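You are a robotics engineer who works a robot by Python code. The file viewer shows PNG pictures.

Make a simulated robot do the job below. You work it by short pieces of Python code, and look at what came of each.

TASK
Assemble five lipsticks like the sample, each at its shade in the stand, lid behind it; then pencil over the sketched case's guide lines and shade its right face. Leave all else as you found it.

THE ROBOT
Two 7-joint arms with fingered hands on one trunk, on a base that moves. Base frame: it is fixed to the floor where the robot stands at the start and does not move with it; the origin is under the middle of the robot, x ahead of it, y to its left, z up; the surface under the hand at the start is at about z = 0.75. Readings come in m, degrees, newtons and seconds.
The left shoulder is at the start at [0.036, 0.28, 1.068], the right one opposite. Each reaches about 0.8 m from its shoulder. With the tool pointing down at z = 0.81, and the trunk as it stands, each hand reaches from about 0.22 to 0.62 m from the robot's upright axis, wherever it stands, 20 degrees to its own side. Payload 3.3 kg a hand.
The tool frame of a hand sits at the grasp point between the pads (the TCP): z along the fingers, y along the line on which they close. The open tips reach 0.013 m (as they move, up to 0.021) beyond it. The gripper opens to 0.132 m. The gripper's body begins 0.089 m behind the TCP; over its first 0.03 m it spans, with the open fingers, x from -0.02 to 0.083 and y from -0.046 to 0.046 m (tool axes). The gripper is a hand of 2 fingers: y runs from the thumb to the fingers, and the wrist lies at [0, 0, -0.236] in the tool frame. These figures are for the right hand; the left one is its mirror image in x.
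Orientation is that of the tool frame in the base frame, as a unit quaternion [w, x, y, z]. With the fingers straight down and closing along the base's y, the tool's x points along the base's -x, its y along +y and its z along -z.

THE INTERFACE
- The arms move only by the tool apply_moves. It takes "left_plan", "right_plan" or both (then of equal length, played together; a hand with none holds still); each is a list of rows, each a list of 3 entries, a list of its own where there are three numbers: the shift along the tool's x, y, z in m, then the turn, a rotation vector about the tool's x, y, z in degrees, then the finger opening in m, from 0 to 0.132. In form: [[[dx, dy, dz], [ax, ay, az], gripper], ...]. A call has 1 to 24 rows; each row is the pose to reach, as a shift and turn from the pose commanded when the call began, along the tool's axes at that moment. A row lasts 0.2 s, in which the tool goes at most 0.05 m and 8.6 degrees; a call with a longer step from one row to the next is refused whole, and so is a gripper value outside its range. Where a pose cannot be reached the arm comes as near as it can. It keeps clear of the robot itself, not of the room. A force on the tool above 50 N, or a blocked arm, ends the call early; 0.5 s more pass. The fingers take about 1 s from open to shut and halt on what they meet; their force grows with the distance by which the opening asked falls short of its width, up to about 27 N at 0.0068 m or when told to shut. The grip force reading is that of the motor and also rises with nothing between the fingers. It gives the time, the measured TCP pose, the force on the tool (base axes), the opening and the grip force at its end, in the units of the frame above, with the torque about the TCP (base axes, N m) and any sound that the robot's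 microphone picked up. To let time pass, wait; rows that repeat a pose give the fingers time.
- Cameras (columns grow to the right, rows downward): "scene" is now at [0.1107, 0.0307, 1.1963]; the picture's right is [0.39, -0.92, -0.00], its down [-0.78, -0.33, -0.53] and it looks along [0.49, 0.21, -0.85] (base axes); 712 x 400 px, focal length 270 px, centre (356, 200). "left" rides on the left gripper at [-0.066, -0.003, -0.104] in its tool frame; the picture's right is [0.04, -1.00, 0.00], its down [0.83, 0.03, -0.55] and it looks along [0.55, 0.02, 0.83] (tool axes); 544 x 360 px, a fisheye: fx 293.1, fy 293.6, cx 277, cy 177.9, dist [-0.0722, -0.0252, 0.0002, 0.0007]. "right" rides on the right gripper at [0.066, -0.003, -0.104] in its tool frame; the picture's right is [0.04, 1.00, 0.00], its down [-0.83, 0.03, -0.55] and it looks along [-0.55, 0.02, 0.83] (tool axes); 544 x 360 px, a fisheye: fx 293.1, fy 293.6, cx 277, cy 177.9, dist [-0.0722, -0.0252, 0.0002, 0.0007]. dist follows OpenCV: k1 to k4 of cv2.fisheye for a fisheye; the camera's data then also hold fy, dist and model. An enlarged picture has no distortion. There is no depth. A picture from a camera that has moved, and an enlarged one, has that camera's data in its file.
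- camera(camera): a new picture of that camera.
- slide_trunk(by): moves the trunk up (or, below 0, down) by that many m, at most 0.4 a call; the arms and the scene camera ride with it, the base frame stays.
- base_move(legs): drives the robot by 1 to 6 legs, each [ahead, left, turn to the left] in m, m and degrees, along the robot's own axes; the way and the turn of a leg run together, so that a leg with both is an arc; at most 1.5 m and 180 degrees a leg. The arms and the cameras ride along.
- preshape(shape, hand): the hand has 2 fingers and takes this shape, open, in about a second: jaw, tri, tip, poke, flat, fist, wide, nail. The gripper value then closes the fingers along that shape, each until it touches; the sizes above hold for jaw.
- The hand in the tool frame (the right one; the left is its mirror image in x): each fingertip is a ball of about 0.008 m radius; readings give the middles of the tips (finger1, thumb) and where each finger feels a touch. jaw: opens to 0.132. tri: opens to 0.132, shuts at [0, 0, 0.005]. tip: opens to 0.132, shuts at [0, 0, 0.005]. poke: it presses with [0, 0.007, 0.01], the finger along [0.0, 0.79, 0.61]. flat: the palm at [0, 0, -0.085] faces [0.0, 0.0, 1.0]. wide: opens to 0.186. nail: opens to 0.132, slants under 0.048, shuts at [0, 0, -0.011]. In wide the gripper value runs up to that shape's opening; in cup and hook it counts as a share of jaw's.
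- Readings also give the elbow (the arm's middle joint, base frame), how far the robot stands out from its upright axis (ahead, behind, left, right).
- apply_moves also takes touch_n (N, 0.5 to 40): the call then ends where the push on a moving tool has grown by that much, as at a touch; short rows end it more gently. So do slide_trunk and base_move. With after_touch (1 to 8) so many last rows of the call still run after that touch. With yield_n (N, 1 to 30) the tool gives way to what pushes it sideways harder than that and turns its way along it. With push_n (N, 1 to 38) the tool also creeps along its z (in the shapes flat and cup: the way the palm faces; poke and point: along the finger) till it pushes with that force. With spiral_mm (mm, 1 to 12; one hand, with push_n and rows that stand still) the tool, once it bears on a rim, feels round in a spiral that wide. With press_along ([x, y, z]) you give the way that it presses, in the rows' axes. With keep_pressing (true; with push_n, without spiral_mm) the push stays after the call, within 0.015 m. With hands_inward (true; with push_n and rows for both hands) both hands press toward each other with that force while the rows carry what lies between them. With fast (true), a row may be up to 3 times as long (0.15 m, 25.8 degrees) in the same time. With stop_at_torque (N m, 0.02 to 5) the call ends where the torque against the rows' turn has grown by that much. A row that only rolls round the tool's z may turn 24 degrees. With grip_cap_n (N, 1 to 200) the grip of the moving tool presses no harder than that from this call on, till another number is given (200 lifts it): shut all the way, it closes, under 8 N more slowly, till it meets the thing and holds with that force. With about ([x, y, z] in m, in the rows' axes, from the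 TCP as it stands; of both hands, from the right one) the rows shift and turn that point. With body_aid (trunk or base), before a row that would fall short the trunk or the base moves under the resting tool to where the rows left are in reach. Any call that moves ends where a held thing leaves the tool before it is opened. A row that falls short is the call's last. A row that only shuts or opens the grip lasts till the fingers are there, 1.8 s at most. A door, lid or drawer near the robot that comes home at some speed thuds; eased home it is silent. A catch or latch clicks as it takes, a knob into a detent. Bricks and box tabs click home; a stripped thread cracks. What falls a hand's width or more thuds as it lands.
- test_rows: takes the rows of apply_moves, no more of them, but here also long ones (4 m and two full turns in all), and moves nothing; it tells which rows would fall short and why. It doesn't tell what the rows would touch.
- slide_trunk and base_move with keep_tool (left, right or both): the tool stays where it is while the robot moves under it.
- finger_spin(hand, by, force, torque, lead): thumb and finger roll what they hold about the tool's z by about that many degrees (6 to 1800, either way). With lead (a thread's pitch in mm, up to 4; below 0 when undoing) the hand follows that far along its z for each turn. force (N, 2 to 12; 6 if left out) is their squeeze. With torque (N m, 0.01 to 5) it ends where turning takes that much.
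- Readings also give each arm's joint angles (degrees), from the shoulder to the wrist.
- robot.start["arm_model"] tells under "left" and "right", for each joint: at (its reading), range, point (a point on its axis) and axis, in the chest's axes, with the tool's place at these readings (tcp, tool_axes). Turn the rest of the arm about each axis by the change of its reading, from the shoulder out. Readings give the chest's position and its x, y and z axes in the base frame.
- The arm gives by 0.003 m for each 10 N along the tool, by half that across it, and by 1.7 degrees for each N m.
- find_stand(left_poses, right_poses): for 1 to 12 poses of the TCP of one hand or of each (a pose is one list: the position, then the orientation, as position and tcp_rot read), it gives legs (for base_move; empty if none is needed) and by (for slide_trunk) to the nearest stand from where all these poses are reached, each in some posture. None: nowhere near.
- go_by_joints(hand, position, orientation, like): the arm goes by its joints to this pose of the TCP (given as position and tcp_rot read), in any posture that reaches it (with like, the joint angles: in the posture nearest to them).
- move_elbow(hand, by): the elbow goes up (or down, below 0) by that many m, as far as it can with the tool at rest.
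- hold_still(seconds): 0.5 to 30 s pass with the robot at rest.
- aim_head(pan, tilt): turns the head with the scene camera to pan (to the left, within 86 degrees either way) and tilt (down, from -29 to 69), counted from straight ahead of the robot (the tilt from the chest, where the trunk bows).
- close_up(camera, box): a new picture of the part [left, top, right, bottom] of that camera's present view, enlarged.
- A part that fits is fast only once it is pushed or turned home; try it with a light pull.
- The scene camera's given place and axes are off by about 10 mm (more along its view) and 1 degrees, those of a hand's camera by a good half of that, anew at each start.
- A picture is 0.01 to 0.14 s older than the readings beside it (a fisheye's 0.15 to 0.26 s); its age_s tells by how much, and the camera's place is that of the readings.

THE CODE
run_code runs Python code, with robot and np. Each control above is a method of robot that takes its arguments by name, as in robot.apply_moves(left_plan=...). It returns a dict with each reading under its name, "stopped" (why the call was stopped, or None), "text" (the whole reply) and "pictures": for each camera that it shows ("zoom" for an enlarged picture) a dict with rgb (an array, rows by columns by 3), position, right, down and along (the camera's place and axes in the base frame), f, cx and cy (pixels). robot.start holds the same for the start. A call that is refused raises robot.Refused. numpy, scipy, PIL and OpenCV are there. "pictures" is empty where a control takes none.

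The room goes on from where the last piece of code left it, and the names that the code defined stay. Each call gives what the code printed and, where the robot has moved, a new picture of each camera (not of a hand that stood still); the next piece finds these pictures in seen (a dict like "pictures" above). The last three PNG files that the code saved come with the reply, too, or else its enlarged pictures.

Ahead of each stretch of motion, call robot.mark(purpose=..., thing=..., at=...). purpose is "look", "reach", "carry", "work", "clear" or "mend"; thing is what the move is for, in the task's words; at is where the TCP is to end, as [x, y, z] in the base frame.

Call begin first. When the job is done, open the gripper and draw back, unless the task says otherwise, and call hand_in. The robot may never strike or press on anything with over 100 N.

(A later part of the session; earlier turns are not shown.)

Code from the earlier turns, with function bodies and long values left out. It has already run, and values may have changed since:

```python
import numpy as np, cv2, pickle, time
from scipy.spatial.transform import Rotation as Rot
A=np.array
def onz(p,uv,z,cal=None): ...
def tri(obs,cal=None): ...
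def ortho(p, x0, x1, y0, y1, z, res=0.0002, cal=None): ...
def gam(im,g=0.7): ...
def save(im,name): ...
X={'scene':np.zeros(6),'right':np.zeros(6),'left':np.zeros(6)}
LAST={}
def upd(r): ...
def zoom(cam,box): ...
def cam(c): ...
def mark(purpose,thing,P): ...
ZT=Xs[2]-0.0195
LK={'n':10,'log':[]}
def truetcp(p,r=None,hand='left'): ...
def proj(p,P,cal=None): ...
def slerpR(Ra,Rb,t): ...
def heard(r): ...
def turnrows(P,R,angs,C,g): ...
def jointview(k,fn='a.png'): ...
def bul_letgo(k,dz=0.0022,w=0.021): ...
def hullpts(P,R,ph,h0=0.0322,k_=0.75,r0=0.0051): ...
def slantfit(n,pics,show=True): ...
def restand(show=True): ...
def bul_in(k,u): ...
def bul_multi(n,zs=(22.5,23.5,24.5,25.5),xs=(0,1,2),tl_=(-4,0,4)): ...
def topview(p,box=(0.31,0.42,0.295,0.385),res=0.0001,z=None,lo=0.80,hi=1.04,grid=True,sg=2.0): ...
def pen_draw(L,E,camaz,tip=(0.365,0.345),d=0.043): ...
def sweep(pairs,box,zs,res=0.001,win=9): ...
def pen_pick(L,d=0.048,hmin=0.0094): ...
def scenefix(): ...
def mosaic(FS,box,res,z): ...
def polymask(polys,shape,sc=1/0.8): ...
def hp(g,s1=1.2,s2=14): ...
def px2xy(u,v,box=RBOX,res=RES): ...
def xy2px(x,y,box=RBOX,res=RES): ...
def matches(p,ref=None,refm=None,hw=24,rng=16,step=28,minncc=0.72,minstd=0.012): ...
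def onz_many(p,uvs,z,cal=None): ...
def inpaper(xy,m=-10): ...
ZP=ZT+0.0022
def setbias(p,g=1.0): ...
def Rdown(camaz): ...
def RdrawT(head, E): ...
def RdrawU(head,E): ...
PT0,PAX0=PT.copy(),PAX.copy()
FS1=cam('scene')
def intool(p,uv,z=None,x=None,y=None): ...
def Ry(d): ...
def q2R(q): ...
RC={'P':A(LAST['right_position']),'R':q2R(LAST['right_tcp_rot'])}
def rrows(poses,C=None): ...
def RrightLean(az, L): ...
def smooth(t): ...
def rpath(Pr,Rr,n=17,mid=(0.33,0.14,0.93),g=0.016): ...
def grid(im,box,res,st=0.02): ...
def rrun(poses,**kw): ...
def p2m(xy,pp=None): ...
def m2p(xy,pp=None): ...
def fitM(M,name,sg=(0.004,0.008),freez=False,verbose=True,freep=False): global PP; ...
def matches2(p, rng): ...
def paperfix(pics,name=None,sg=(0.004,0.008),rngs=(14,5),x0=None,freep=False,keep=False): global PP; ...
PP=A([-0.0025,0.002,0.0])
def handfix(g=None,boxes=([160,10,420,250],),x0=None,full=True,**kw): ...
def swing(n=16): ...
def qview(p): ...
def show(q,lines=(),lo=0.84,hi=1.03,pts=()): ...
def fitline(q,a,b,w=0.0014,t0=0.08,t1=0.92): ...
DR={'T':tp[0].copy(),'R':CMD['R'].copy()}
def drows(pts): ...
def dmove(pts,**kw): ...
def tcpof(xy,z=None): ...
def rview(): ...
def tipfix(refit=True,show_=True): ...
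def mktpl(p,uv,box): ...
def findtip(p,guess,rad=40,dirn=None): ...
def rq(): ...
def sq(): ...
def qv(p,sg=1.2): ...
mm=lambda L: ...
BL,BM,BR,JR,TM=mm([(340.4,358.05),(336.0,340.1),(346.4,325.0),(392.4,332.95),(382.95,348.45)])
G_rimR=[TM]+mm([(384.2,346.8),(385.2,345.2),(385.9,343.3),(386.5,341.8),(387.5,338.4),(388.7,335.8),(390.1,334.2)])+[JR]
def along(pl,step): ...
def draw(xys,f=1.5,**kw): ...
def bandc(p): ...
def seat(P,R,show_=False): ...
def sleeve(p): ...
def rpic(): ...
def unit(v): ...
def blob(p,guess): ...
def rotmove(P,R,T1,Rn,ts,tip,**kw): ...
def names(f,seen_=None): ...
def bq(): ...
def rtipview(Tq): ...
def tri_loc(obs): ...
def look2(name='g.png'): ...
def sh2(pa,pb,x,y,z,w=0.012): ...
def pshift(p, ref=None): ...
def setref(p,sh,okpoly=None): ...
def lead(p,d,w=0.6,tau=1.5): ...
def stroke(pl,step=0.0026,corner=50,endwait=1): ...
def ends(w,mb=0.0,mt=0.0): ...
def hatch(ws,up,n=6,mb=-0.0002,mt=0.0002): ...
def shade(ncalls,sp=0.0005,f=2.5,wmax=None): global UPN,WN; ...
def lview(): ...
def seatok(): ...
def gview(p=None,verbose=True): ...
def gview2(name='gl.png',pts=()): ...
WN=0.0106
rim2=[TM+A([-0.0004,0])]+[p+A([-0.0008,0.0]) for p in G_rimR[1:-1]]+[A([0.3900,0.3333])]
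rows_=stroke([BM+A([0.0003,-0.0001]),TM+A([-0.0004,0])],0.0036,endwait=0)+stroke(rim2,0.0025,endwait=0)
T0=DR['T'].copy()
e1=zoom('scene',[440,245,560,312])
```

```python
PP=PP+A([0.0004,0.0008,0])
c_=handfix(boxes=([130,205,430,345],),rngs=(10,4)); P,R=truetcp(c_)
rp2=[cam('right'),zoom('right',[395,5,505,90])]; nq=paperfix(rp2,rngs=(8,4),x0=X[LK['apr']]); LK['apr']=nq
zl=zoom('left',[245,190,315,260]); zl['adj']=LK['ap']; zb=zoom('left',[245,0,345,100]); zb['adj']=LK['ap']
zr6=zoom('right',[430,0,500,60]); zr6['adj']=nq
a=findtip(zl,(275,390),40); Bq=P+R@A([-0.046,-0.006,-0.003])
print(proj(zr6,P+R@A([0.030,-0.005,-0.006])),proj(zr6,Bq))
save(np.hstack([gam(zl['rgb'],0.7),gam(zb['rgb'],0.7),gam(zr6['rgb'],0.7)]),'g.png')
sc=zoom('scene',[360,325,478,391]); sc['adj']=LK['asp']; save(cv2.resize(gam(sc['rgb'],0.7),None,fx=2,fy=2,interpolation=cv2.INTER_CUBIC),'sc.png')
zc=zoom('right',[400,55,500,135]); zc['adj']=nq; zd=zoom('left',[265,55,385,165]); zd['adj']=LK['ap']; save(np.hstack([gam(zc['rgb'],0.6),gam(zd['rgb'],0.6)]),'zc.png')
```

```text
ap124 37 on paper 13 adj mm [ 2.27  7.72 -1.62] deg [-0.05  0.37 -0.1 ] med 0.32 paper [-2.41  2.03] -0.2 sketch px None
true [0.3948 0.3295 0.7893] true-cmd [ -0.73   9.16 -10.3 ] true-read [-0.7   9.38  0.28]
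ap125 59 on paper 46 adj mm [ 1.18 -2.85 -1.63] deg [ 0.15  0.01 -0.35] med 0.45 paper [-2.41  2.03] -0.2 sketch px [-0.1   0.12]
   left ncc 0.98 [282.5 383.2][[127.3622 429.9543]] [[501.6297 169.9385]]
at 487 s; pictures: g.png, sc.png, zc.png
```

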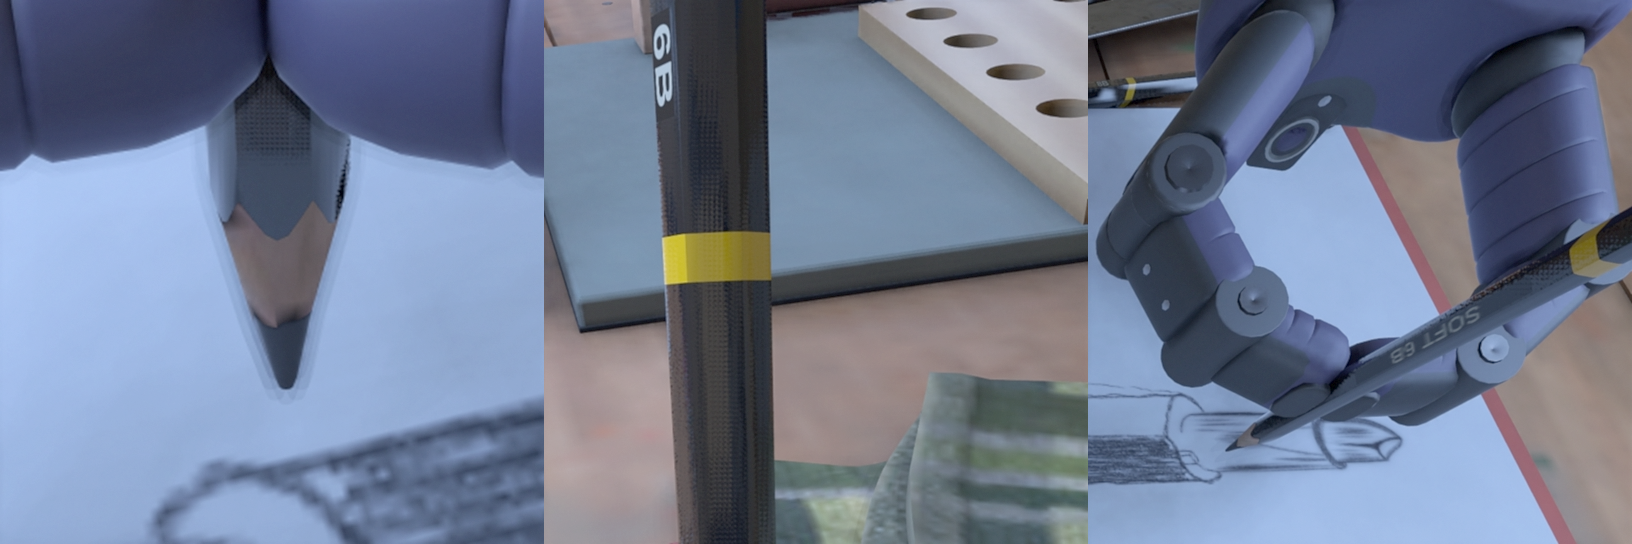

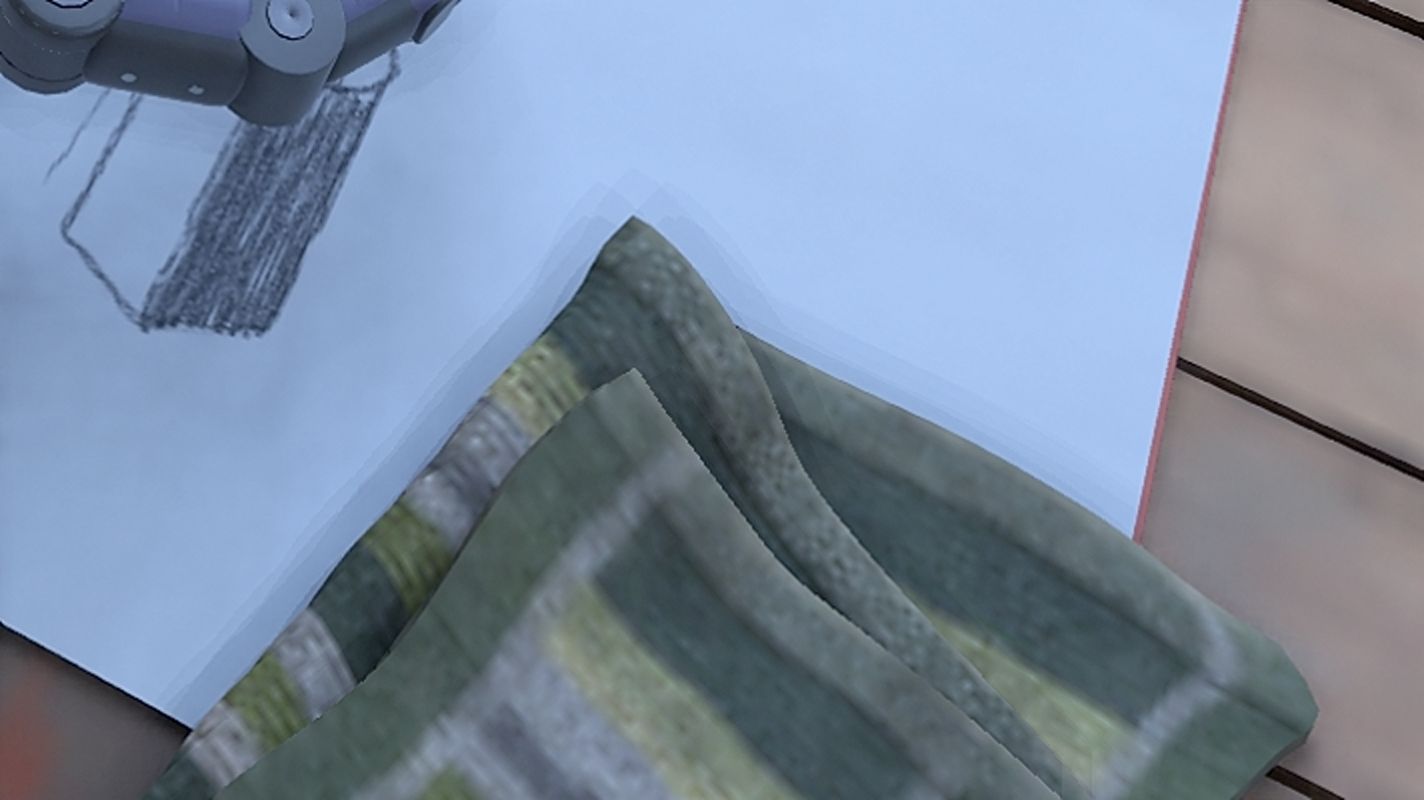

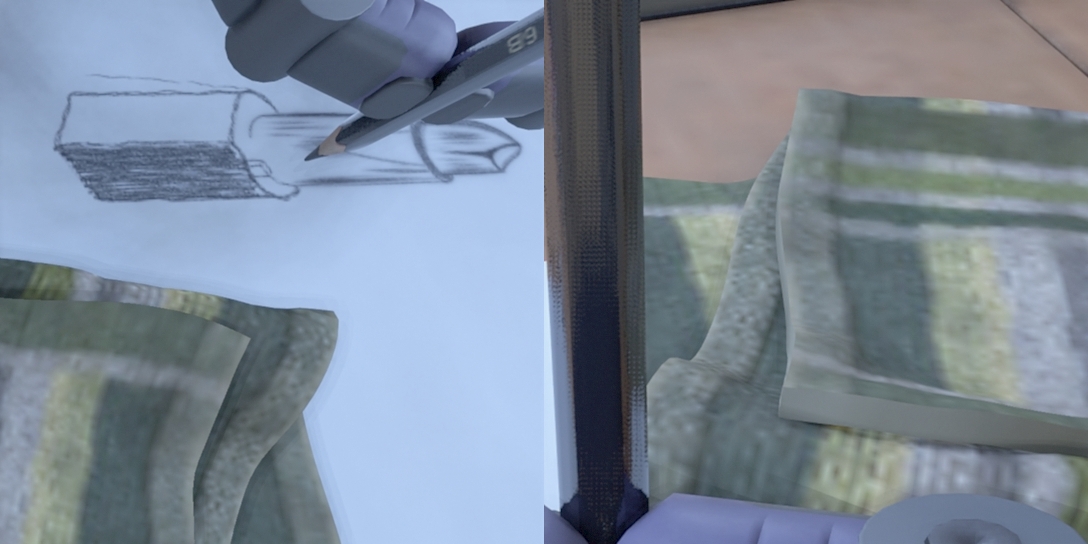

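```python
X[LK['ap']]=X['ap120'].copy()
dP=A([0.0004,0.0008])
for k_,uv in ((BL,(917/2,552/2)),(TM,(611/2,499/2))): print((onz(c_,uv,ZP)[:2]-k_-dP)*1000)
e_=np.mean([onz(c_,uv,ZP)[:2]-k_-dP for k_,uv in ((BL,(917/2,552/2)),(TM,(611/2,499/2)))],0); X[LK['ap']][:2]-=e_
P,R=truetcp(c_); print(P,LAST['left_position'])
tp=tri([(zl,(286,389)),(zr6,(1226.5-1088,451))]); tb=tri([(zb,(718-544,258)),(zr6,(1590-1088,253))])
Tt=R.T@(tp[0]-P); Bt=R.T@(tb[0]-P); print(tp,tb,(Tt*1000).round(2),(Bt*1000).round(2))
print('top layer corner',tri([(zc,(249,338)),(zd,(784-544,390))]),tri([(zc,(249,338)),(sc,(634/2,369/2))]))
print('lower corner',tri([(zc,(335,313)),(sc,(634/2,216/2))]))
print('top layer edge',tri([(zc,(150,305)),(zd,(900-544,402))]))
print('original pencil',PT0,PAX0)
```

```text
[-0.4694  2.061 ]
[-1.796   1.7556]
[0.3955 0.3175 0.7892] [0.3955, 0.3201, 0.789]
(array([0.3916, 0.3341, 0.7628]), [0.02, 0.02]) (array([0.3886, 0.3049, 0.8329]), [0.95, 0.95]) [29.61 -4.61 -9.33] [-45.56  -6.07   1.56]
top layer corner (array([0.3664, 0.276 , 0.7708]), [0.18, 0.18]) (array([0.3667, 0.2765, 0.7702]), [0.01, 0.01])
lower corner (array([0.3896, 0.2886, 0.7665]), [0.16, 0.16])
top layer edge (array([0.3496, 0.281 , 0.7697]), [3.27, 3.27])
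original pencil [0.3902 0.3495 0.7539] [-0.388  -0.9136  0.1219]
at 487 s; pictures: none, as the robot has not moved
```

```python
TIP=Tt.copy(); tilt=np.degrees(np.arctan2(Bt[2]-Tt[2],Tt[0]-Bt[0])); print(tilt)
def rowsfrom(P,R,poses): return [[[float(v) for v in R.T@(Pk-P)],[float(v) for v in np.degrees(Rot.from_matrix(R.T@Rk).as_rotvec())],float(g)] for Pk,Rk,g in poses]
Rl=RdrawT(-113,14+tilt); T0=P+R@TIP; TL_=A([0.3840,0.3495,ZP]); T1=TL_+A([0,0,0.008]); ps=[]
for i in range(1,14):
    t=smooth(i/13); Rk=slerpR(R,Rl,t); ps.append((T0+(T1-T0)*t+A([0,0,0.004*np.sin(np.pi*t)])-Rk@TIP,Rk,0.0))
ps+=[ps[-1]]*2; rows=rowsfrom(P,R,ps)
print(robot.test_rows(left_plan=rows)['text'].split('\n')[0])
mark('carry','pencil',ps[-1][0]-A([0,0,0.007]))
r=upd(robot.apply_moves(left_plan=rows,grip_cap_n=10))
print(r['time'],r['stopped'],{k:v for k,v in r.items() if k.startswith('left')})
Pl,Rl_=ps[-1][0].copy(),Rl.copy()
zr7=zoom('right',[395,10,495,125]); zr7['adj']=LK['apr']; zl=zoom('left',[170,0,390,280])
save(np.hstack([gam(zr7['rgb'],0.7),gam(zl['rgb'],0.7)]),'g.png')
sc=zoom('scene',[335,300,453,366]); sc['adj']=LK['asp']; save(cv2.resize(gam(sc['rgb'],0.7),None,fx=2,fy=2,interpolation=cv2.INTER_CUBIC),'sc.png')
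print(proj(zr7,T1),proj(sc,T1)*2)
```

```text
8.238632211084774
every row is in reach
489.6 None {'left_position': [0.3763, 0.3204, 0.7629], 'left_tcp_rot': [0.107, 0.818, 0.542, -0.162], 'left_contact_force': [-0.6, 0.4, 0.5], 'left_mean force': [0.05, -0.17, -0.1], 'left_ft_torque': [-0.01, 0.01, -0.03], 'left_gripper_width': 0.0, 'left_gripper_force': 9.7, 'left_shape': 'nail', 'left_fingertips': [[-0.0003, 0.0016, -0.012], [-0.0003, -0.0088, -0.0109]], 'left_joint angles': [83.1, 68.8, -77.8, 119.2, -77.8, 13.3, 134.4], 'left_elbow': [0.2971, 0.5929, 1.0413], "left joints allow a turn about the tool's z of": [300.0, -40.0]}
[[218.0426 272.2179]] [[576.4022 347.6338]]
at 490 s; pictures: scene, left, g.png, sc.png
```

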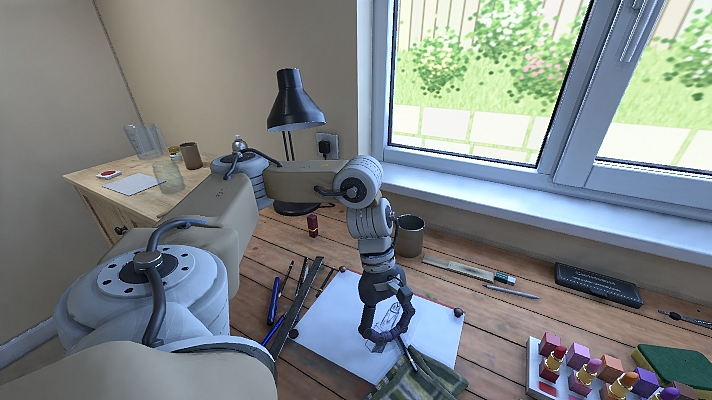

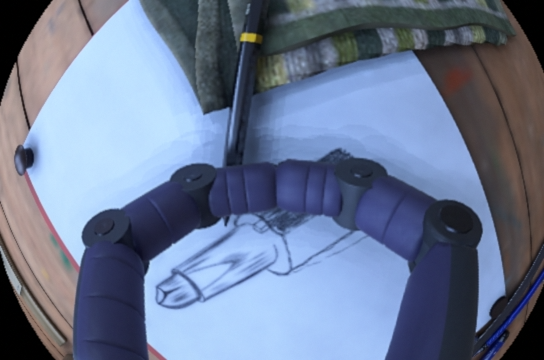

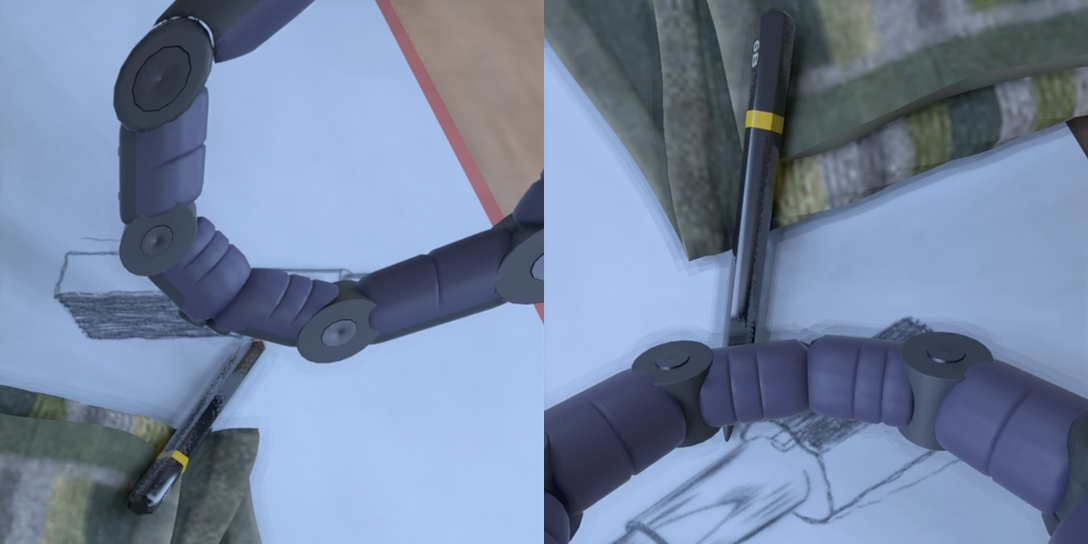

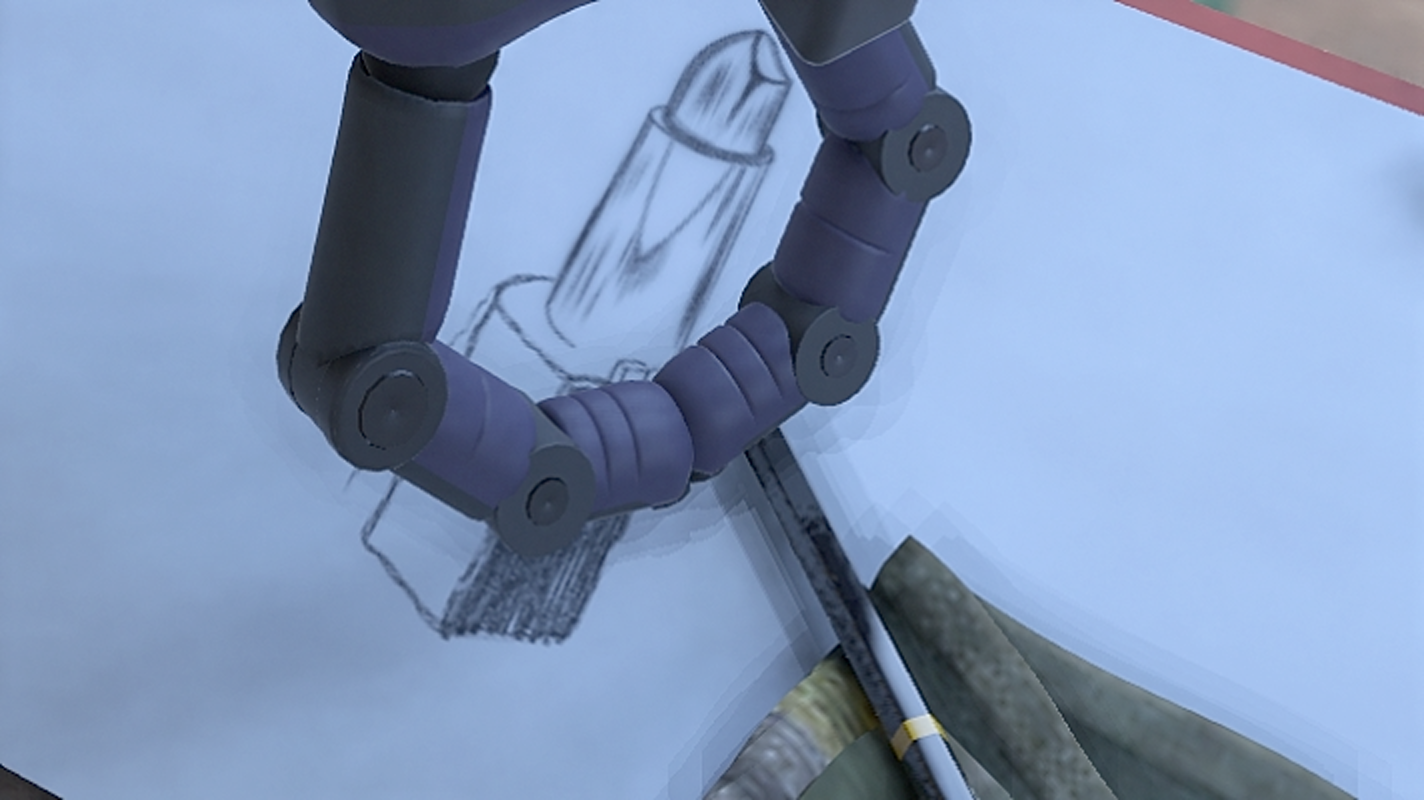

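```python
print([l_ for l_ in r['text'].split('\n') if not l_.startswith(('right',))])
zl['adj']=LK['ap']
print('rear',tri([(zr7,(142,500)),(zl,(778-544,18))]),'band',tri([(zr7,(174,460)),(zl,(764-544,122))]),tri([(zr7,(174,460)),(sc,(915/2,733/2))]))
print('tip',onz(zl,(727-544,442),ZP+0.001))
print('was',PT0,PT0+PAX0*0.095)
```

```text
['time: 489.6', 'left_position: [0.3763, 0.3204, 0.7629]', 'left_tcp_rot: [0.107, 0.818, 0.542, -0.162]', 'left_contact_force: [-0.6, 0.4, 0.5]', 'left_mean force: [0.05, -0.17, -0.1]', 'left_ft_torque: [-0.01, 0.01, -0.03]', 'left_gripper_width: 0.0', 'left_gripper_force: 9.7', 'left_shape: nail', 'left_fingertips: [[-0.0003, 0.0016, -0.012], [-0.0003, -0.0088, -0.0109]]', 'left_joint angles: [83.1, 68.8, -77.8, 119.2, -77.8, 13.3, 134.4]', 'left_elbow: [0.2971, 0.5929, 1.0413]', "left joints allow a turn about the tool's z of: [300.0, -40.0]", 'trunk travel left (down, up): [-0.343, 0.418]', 'robot x, y, heading: [-0.0123, 0.1171, -15.8]', 'stands out: [0.383, 0.292, 0.611, 0.331]', 'chest position: [0.0093, 0.1121, 1.0637]', 'chest axes: [[0.9588, -0.2717, -0.0829], [0.2725, 0.9622, -0.002], [0.0803, -0.0206, 0.9966]]', 'head pan, tilt: [54.9, 30.0]']
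rear (array([0.3492, 0.2588, 0.7695]), [1.14, 1.14]) band (array([0.3597, 0.2733, 0.7677]), [0.97, 0.97]) (array([0.3606, 0.2755, 0.7654]), [0.01, 0.01])
tip [0.4035 0.3337 0.7529]
was [0.3902 0.3495 0.7539] [0.3533 0.2627 0.7655]
at 490 s; pictures: none, as the robot has not moved
```

```python
Pe=A([0.345,0.375,0.90]); Re=RdrawT(-113,6); n=11; ps=[]
for i in range(1,n+1):
    t=smooth(i/n); th=smooth(max(0,(i-2)/(n-2)))
    ps.append((Pl+(Pe-Pl)*A([th,th,t]),slerpR(Rl_,Re,th),float(np.interp(i,[1,4,9],[0.012,0.035,0.12]))))
rows=rowsfrom(Pl,Rl_,ps)
RC['P'],RC['R']=A(LAST['right_position']),q2R(LAST['right_tcp_rot']); Pre=A([0.29,0.07,0.93]); Rre=RrightLean(285,28)@np.diag([-1,-1,1.]); rp=[]
for i in range(1,n+1):
    t=smooth(i/n); th=smooth(max(0,(i-1)/(n-1))); rp.append((RC['P']+(Pre-RC['P'])*A([th,th,t]),slerpR(RC['R'],Rre,th),float(np.interp(i,[1,3,9],[0.018,0.03,0.12]))))
tt=robot.test_rows(left_plan=rows,right_plan=rrows(rp))['text']; print(tt[:500])
if 'fall short' not in tt:
    mark('clear','pencil',Pe)
    r=upd(robot.apply_moves(left_plan=rows,right_plan=rrows(rp),grip_cap_n=200))
    print(r['time'],r['stopped'],heard(r),r['left_position'],r['left_elbow'],r['right_position'],r['right_elbow'],r['left_gripper_width'],r['right_gripper_width'])
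    sc=zoom('scene',[335,300,453,366]); sc['adj']=LK['asp']; save(cv2.resize(gam(sc['rgb'],0.8),None,fx=2,fy=2,interpolation=cv2.INTER_CUBIC),'sc.png')
```

```text
every row is in reach
left fingertips at the last pose, as now bent (base frame): [[0.347, 0.378, 0.912], [0.338, 0.382, 0.912]]
right fingertips at the last pose, as now bent (base frame): [[0.305, 0.077, 0.925], [0.273, 0.068, 0.925]]
492.3 None [] [0.3469, 0.3781, 0.9005] [0.2552, 0.5945, 1.1764] [0.2892, 0.0719, 0.9315] [0.213, -0.2447, 1.1613] 0.1204 0.1184
at 492 s; pictures: scene, right, left, sc.png
```

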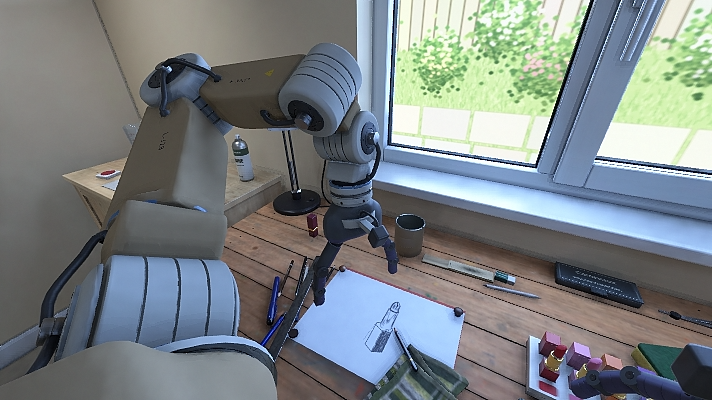

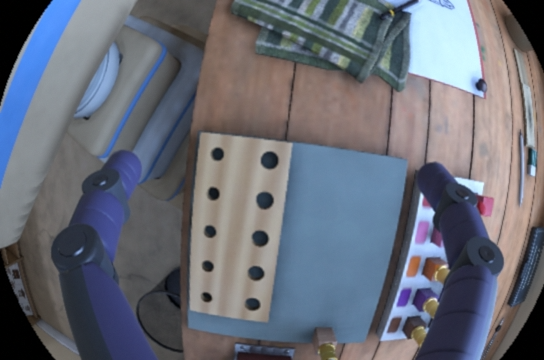

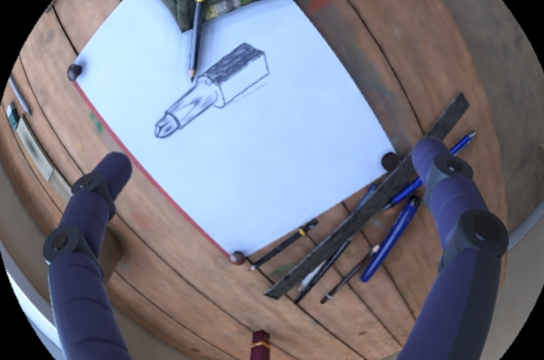

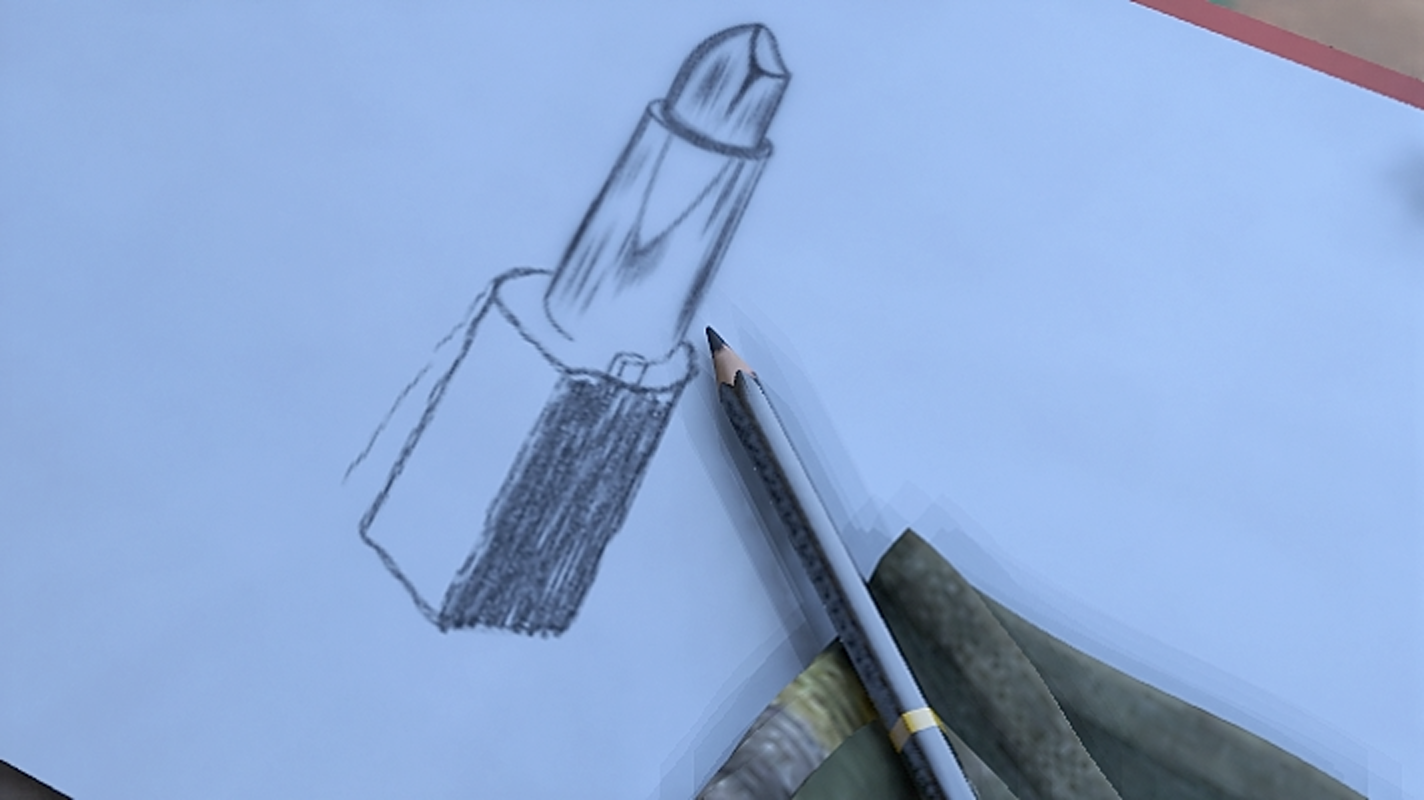

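```python
a=zoom('right',[380,170,530,355]); b_=zoom('right',[240,290,400,360])
save(np.hstack([gam(a['rgb'],0.7),gam(b_['rgb'],0.7)]),'f1.png')
s8=zoom('scene',[515,315,665,399]); save(cv2.resize(gam(s8['rgb'],0.75),None,fx=2,fy=2,interpolation=cv2.INTER_CUBIC),'f2.png')
FE=cam('scene'); FE['adj']=LK['asp']; bx=(0.18,0.72,0.10,0.78)
save(np.hstack([gam(ortho(FS1,*bx,ZT+0.003,0.0008),0.8),gam(ortho(FE,*bx,ZT+0.003,0.0008),0.8)]),'f3.png')
```

```text
at 492 s; pictures: f1.png, f2.png, f3.png
```

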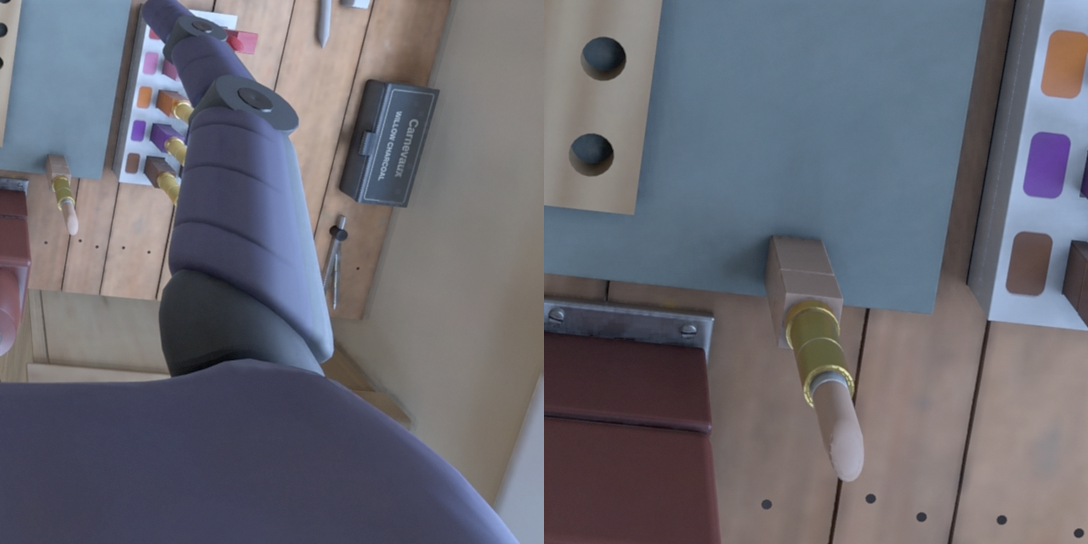

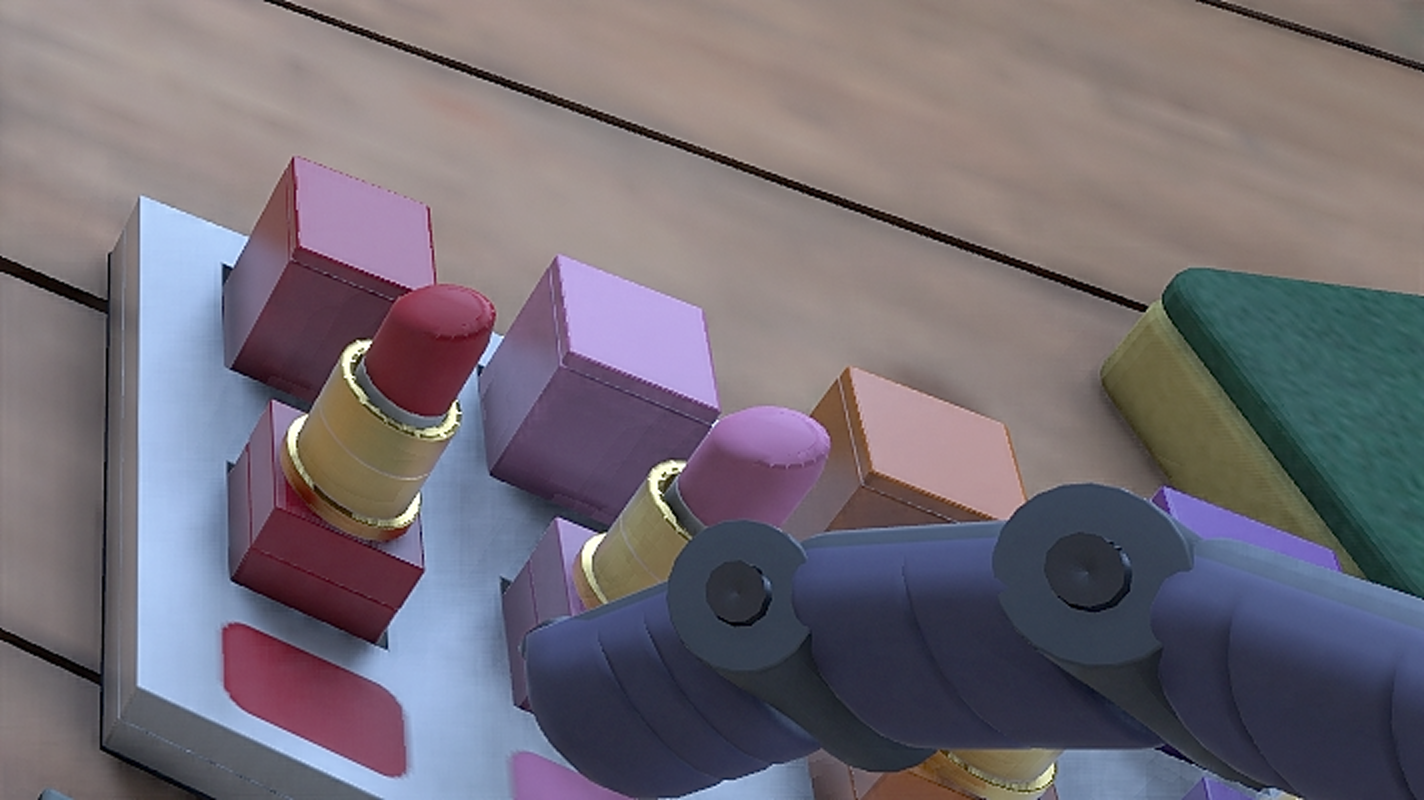

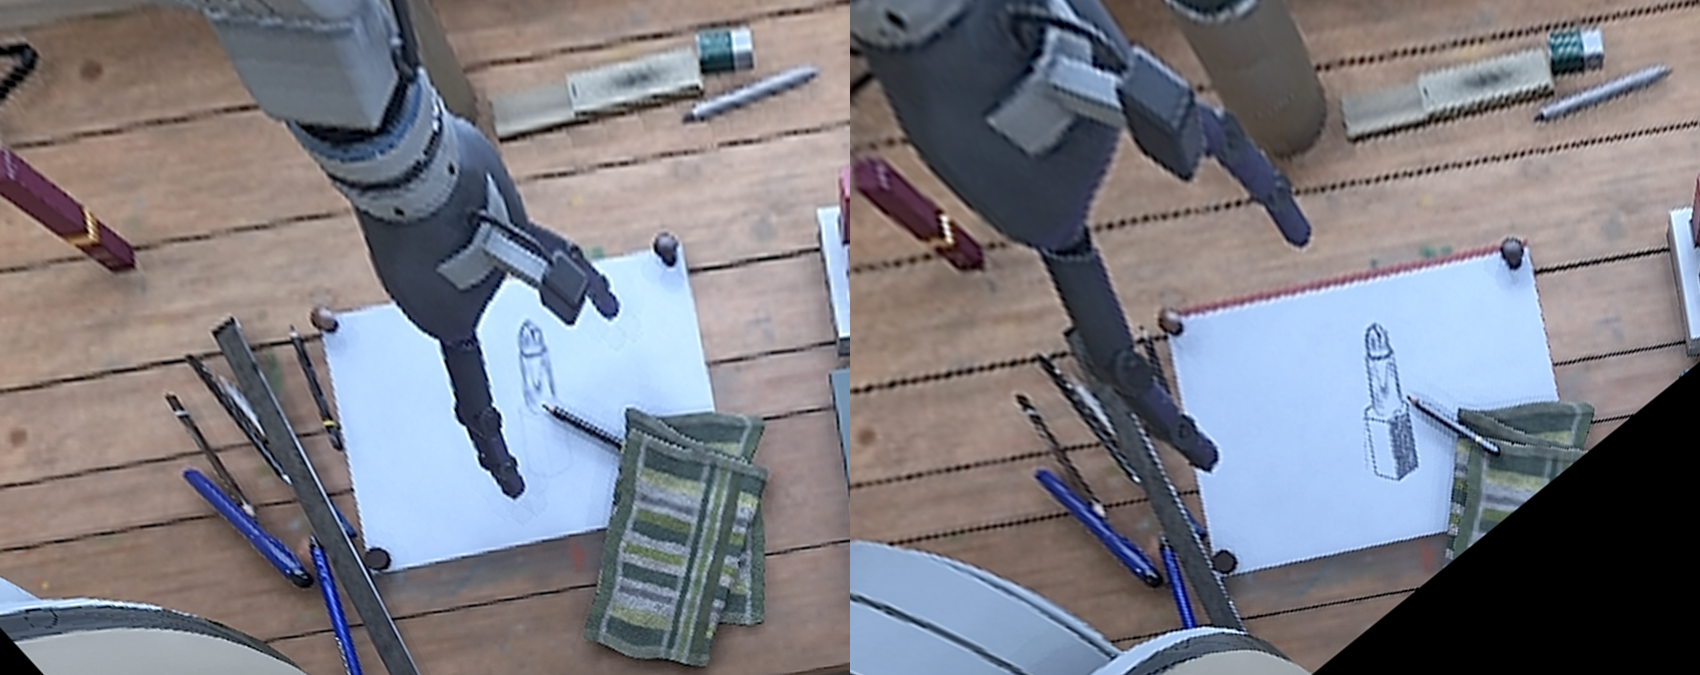

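Request:
hand_in()

```text
Handed in.
```

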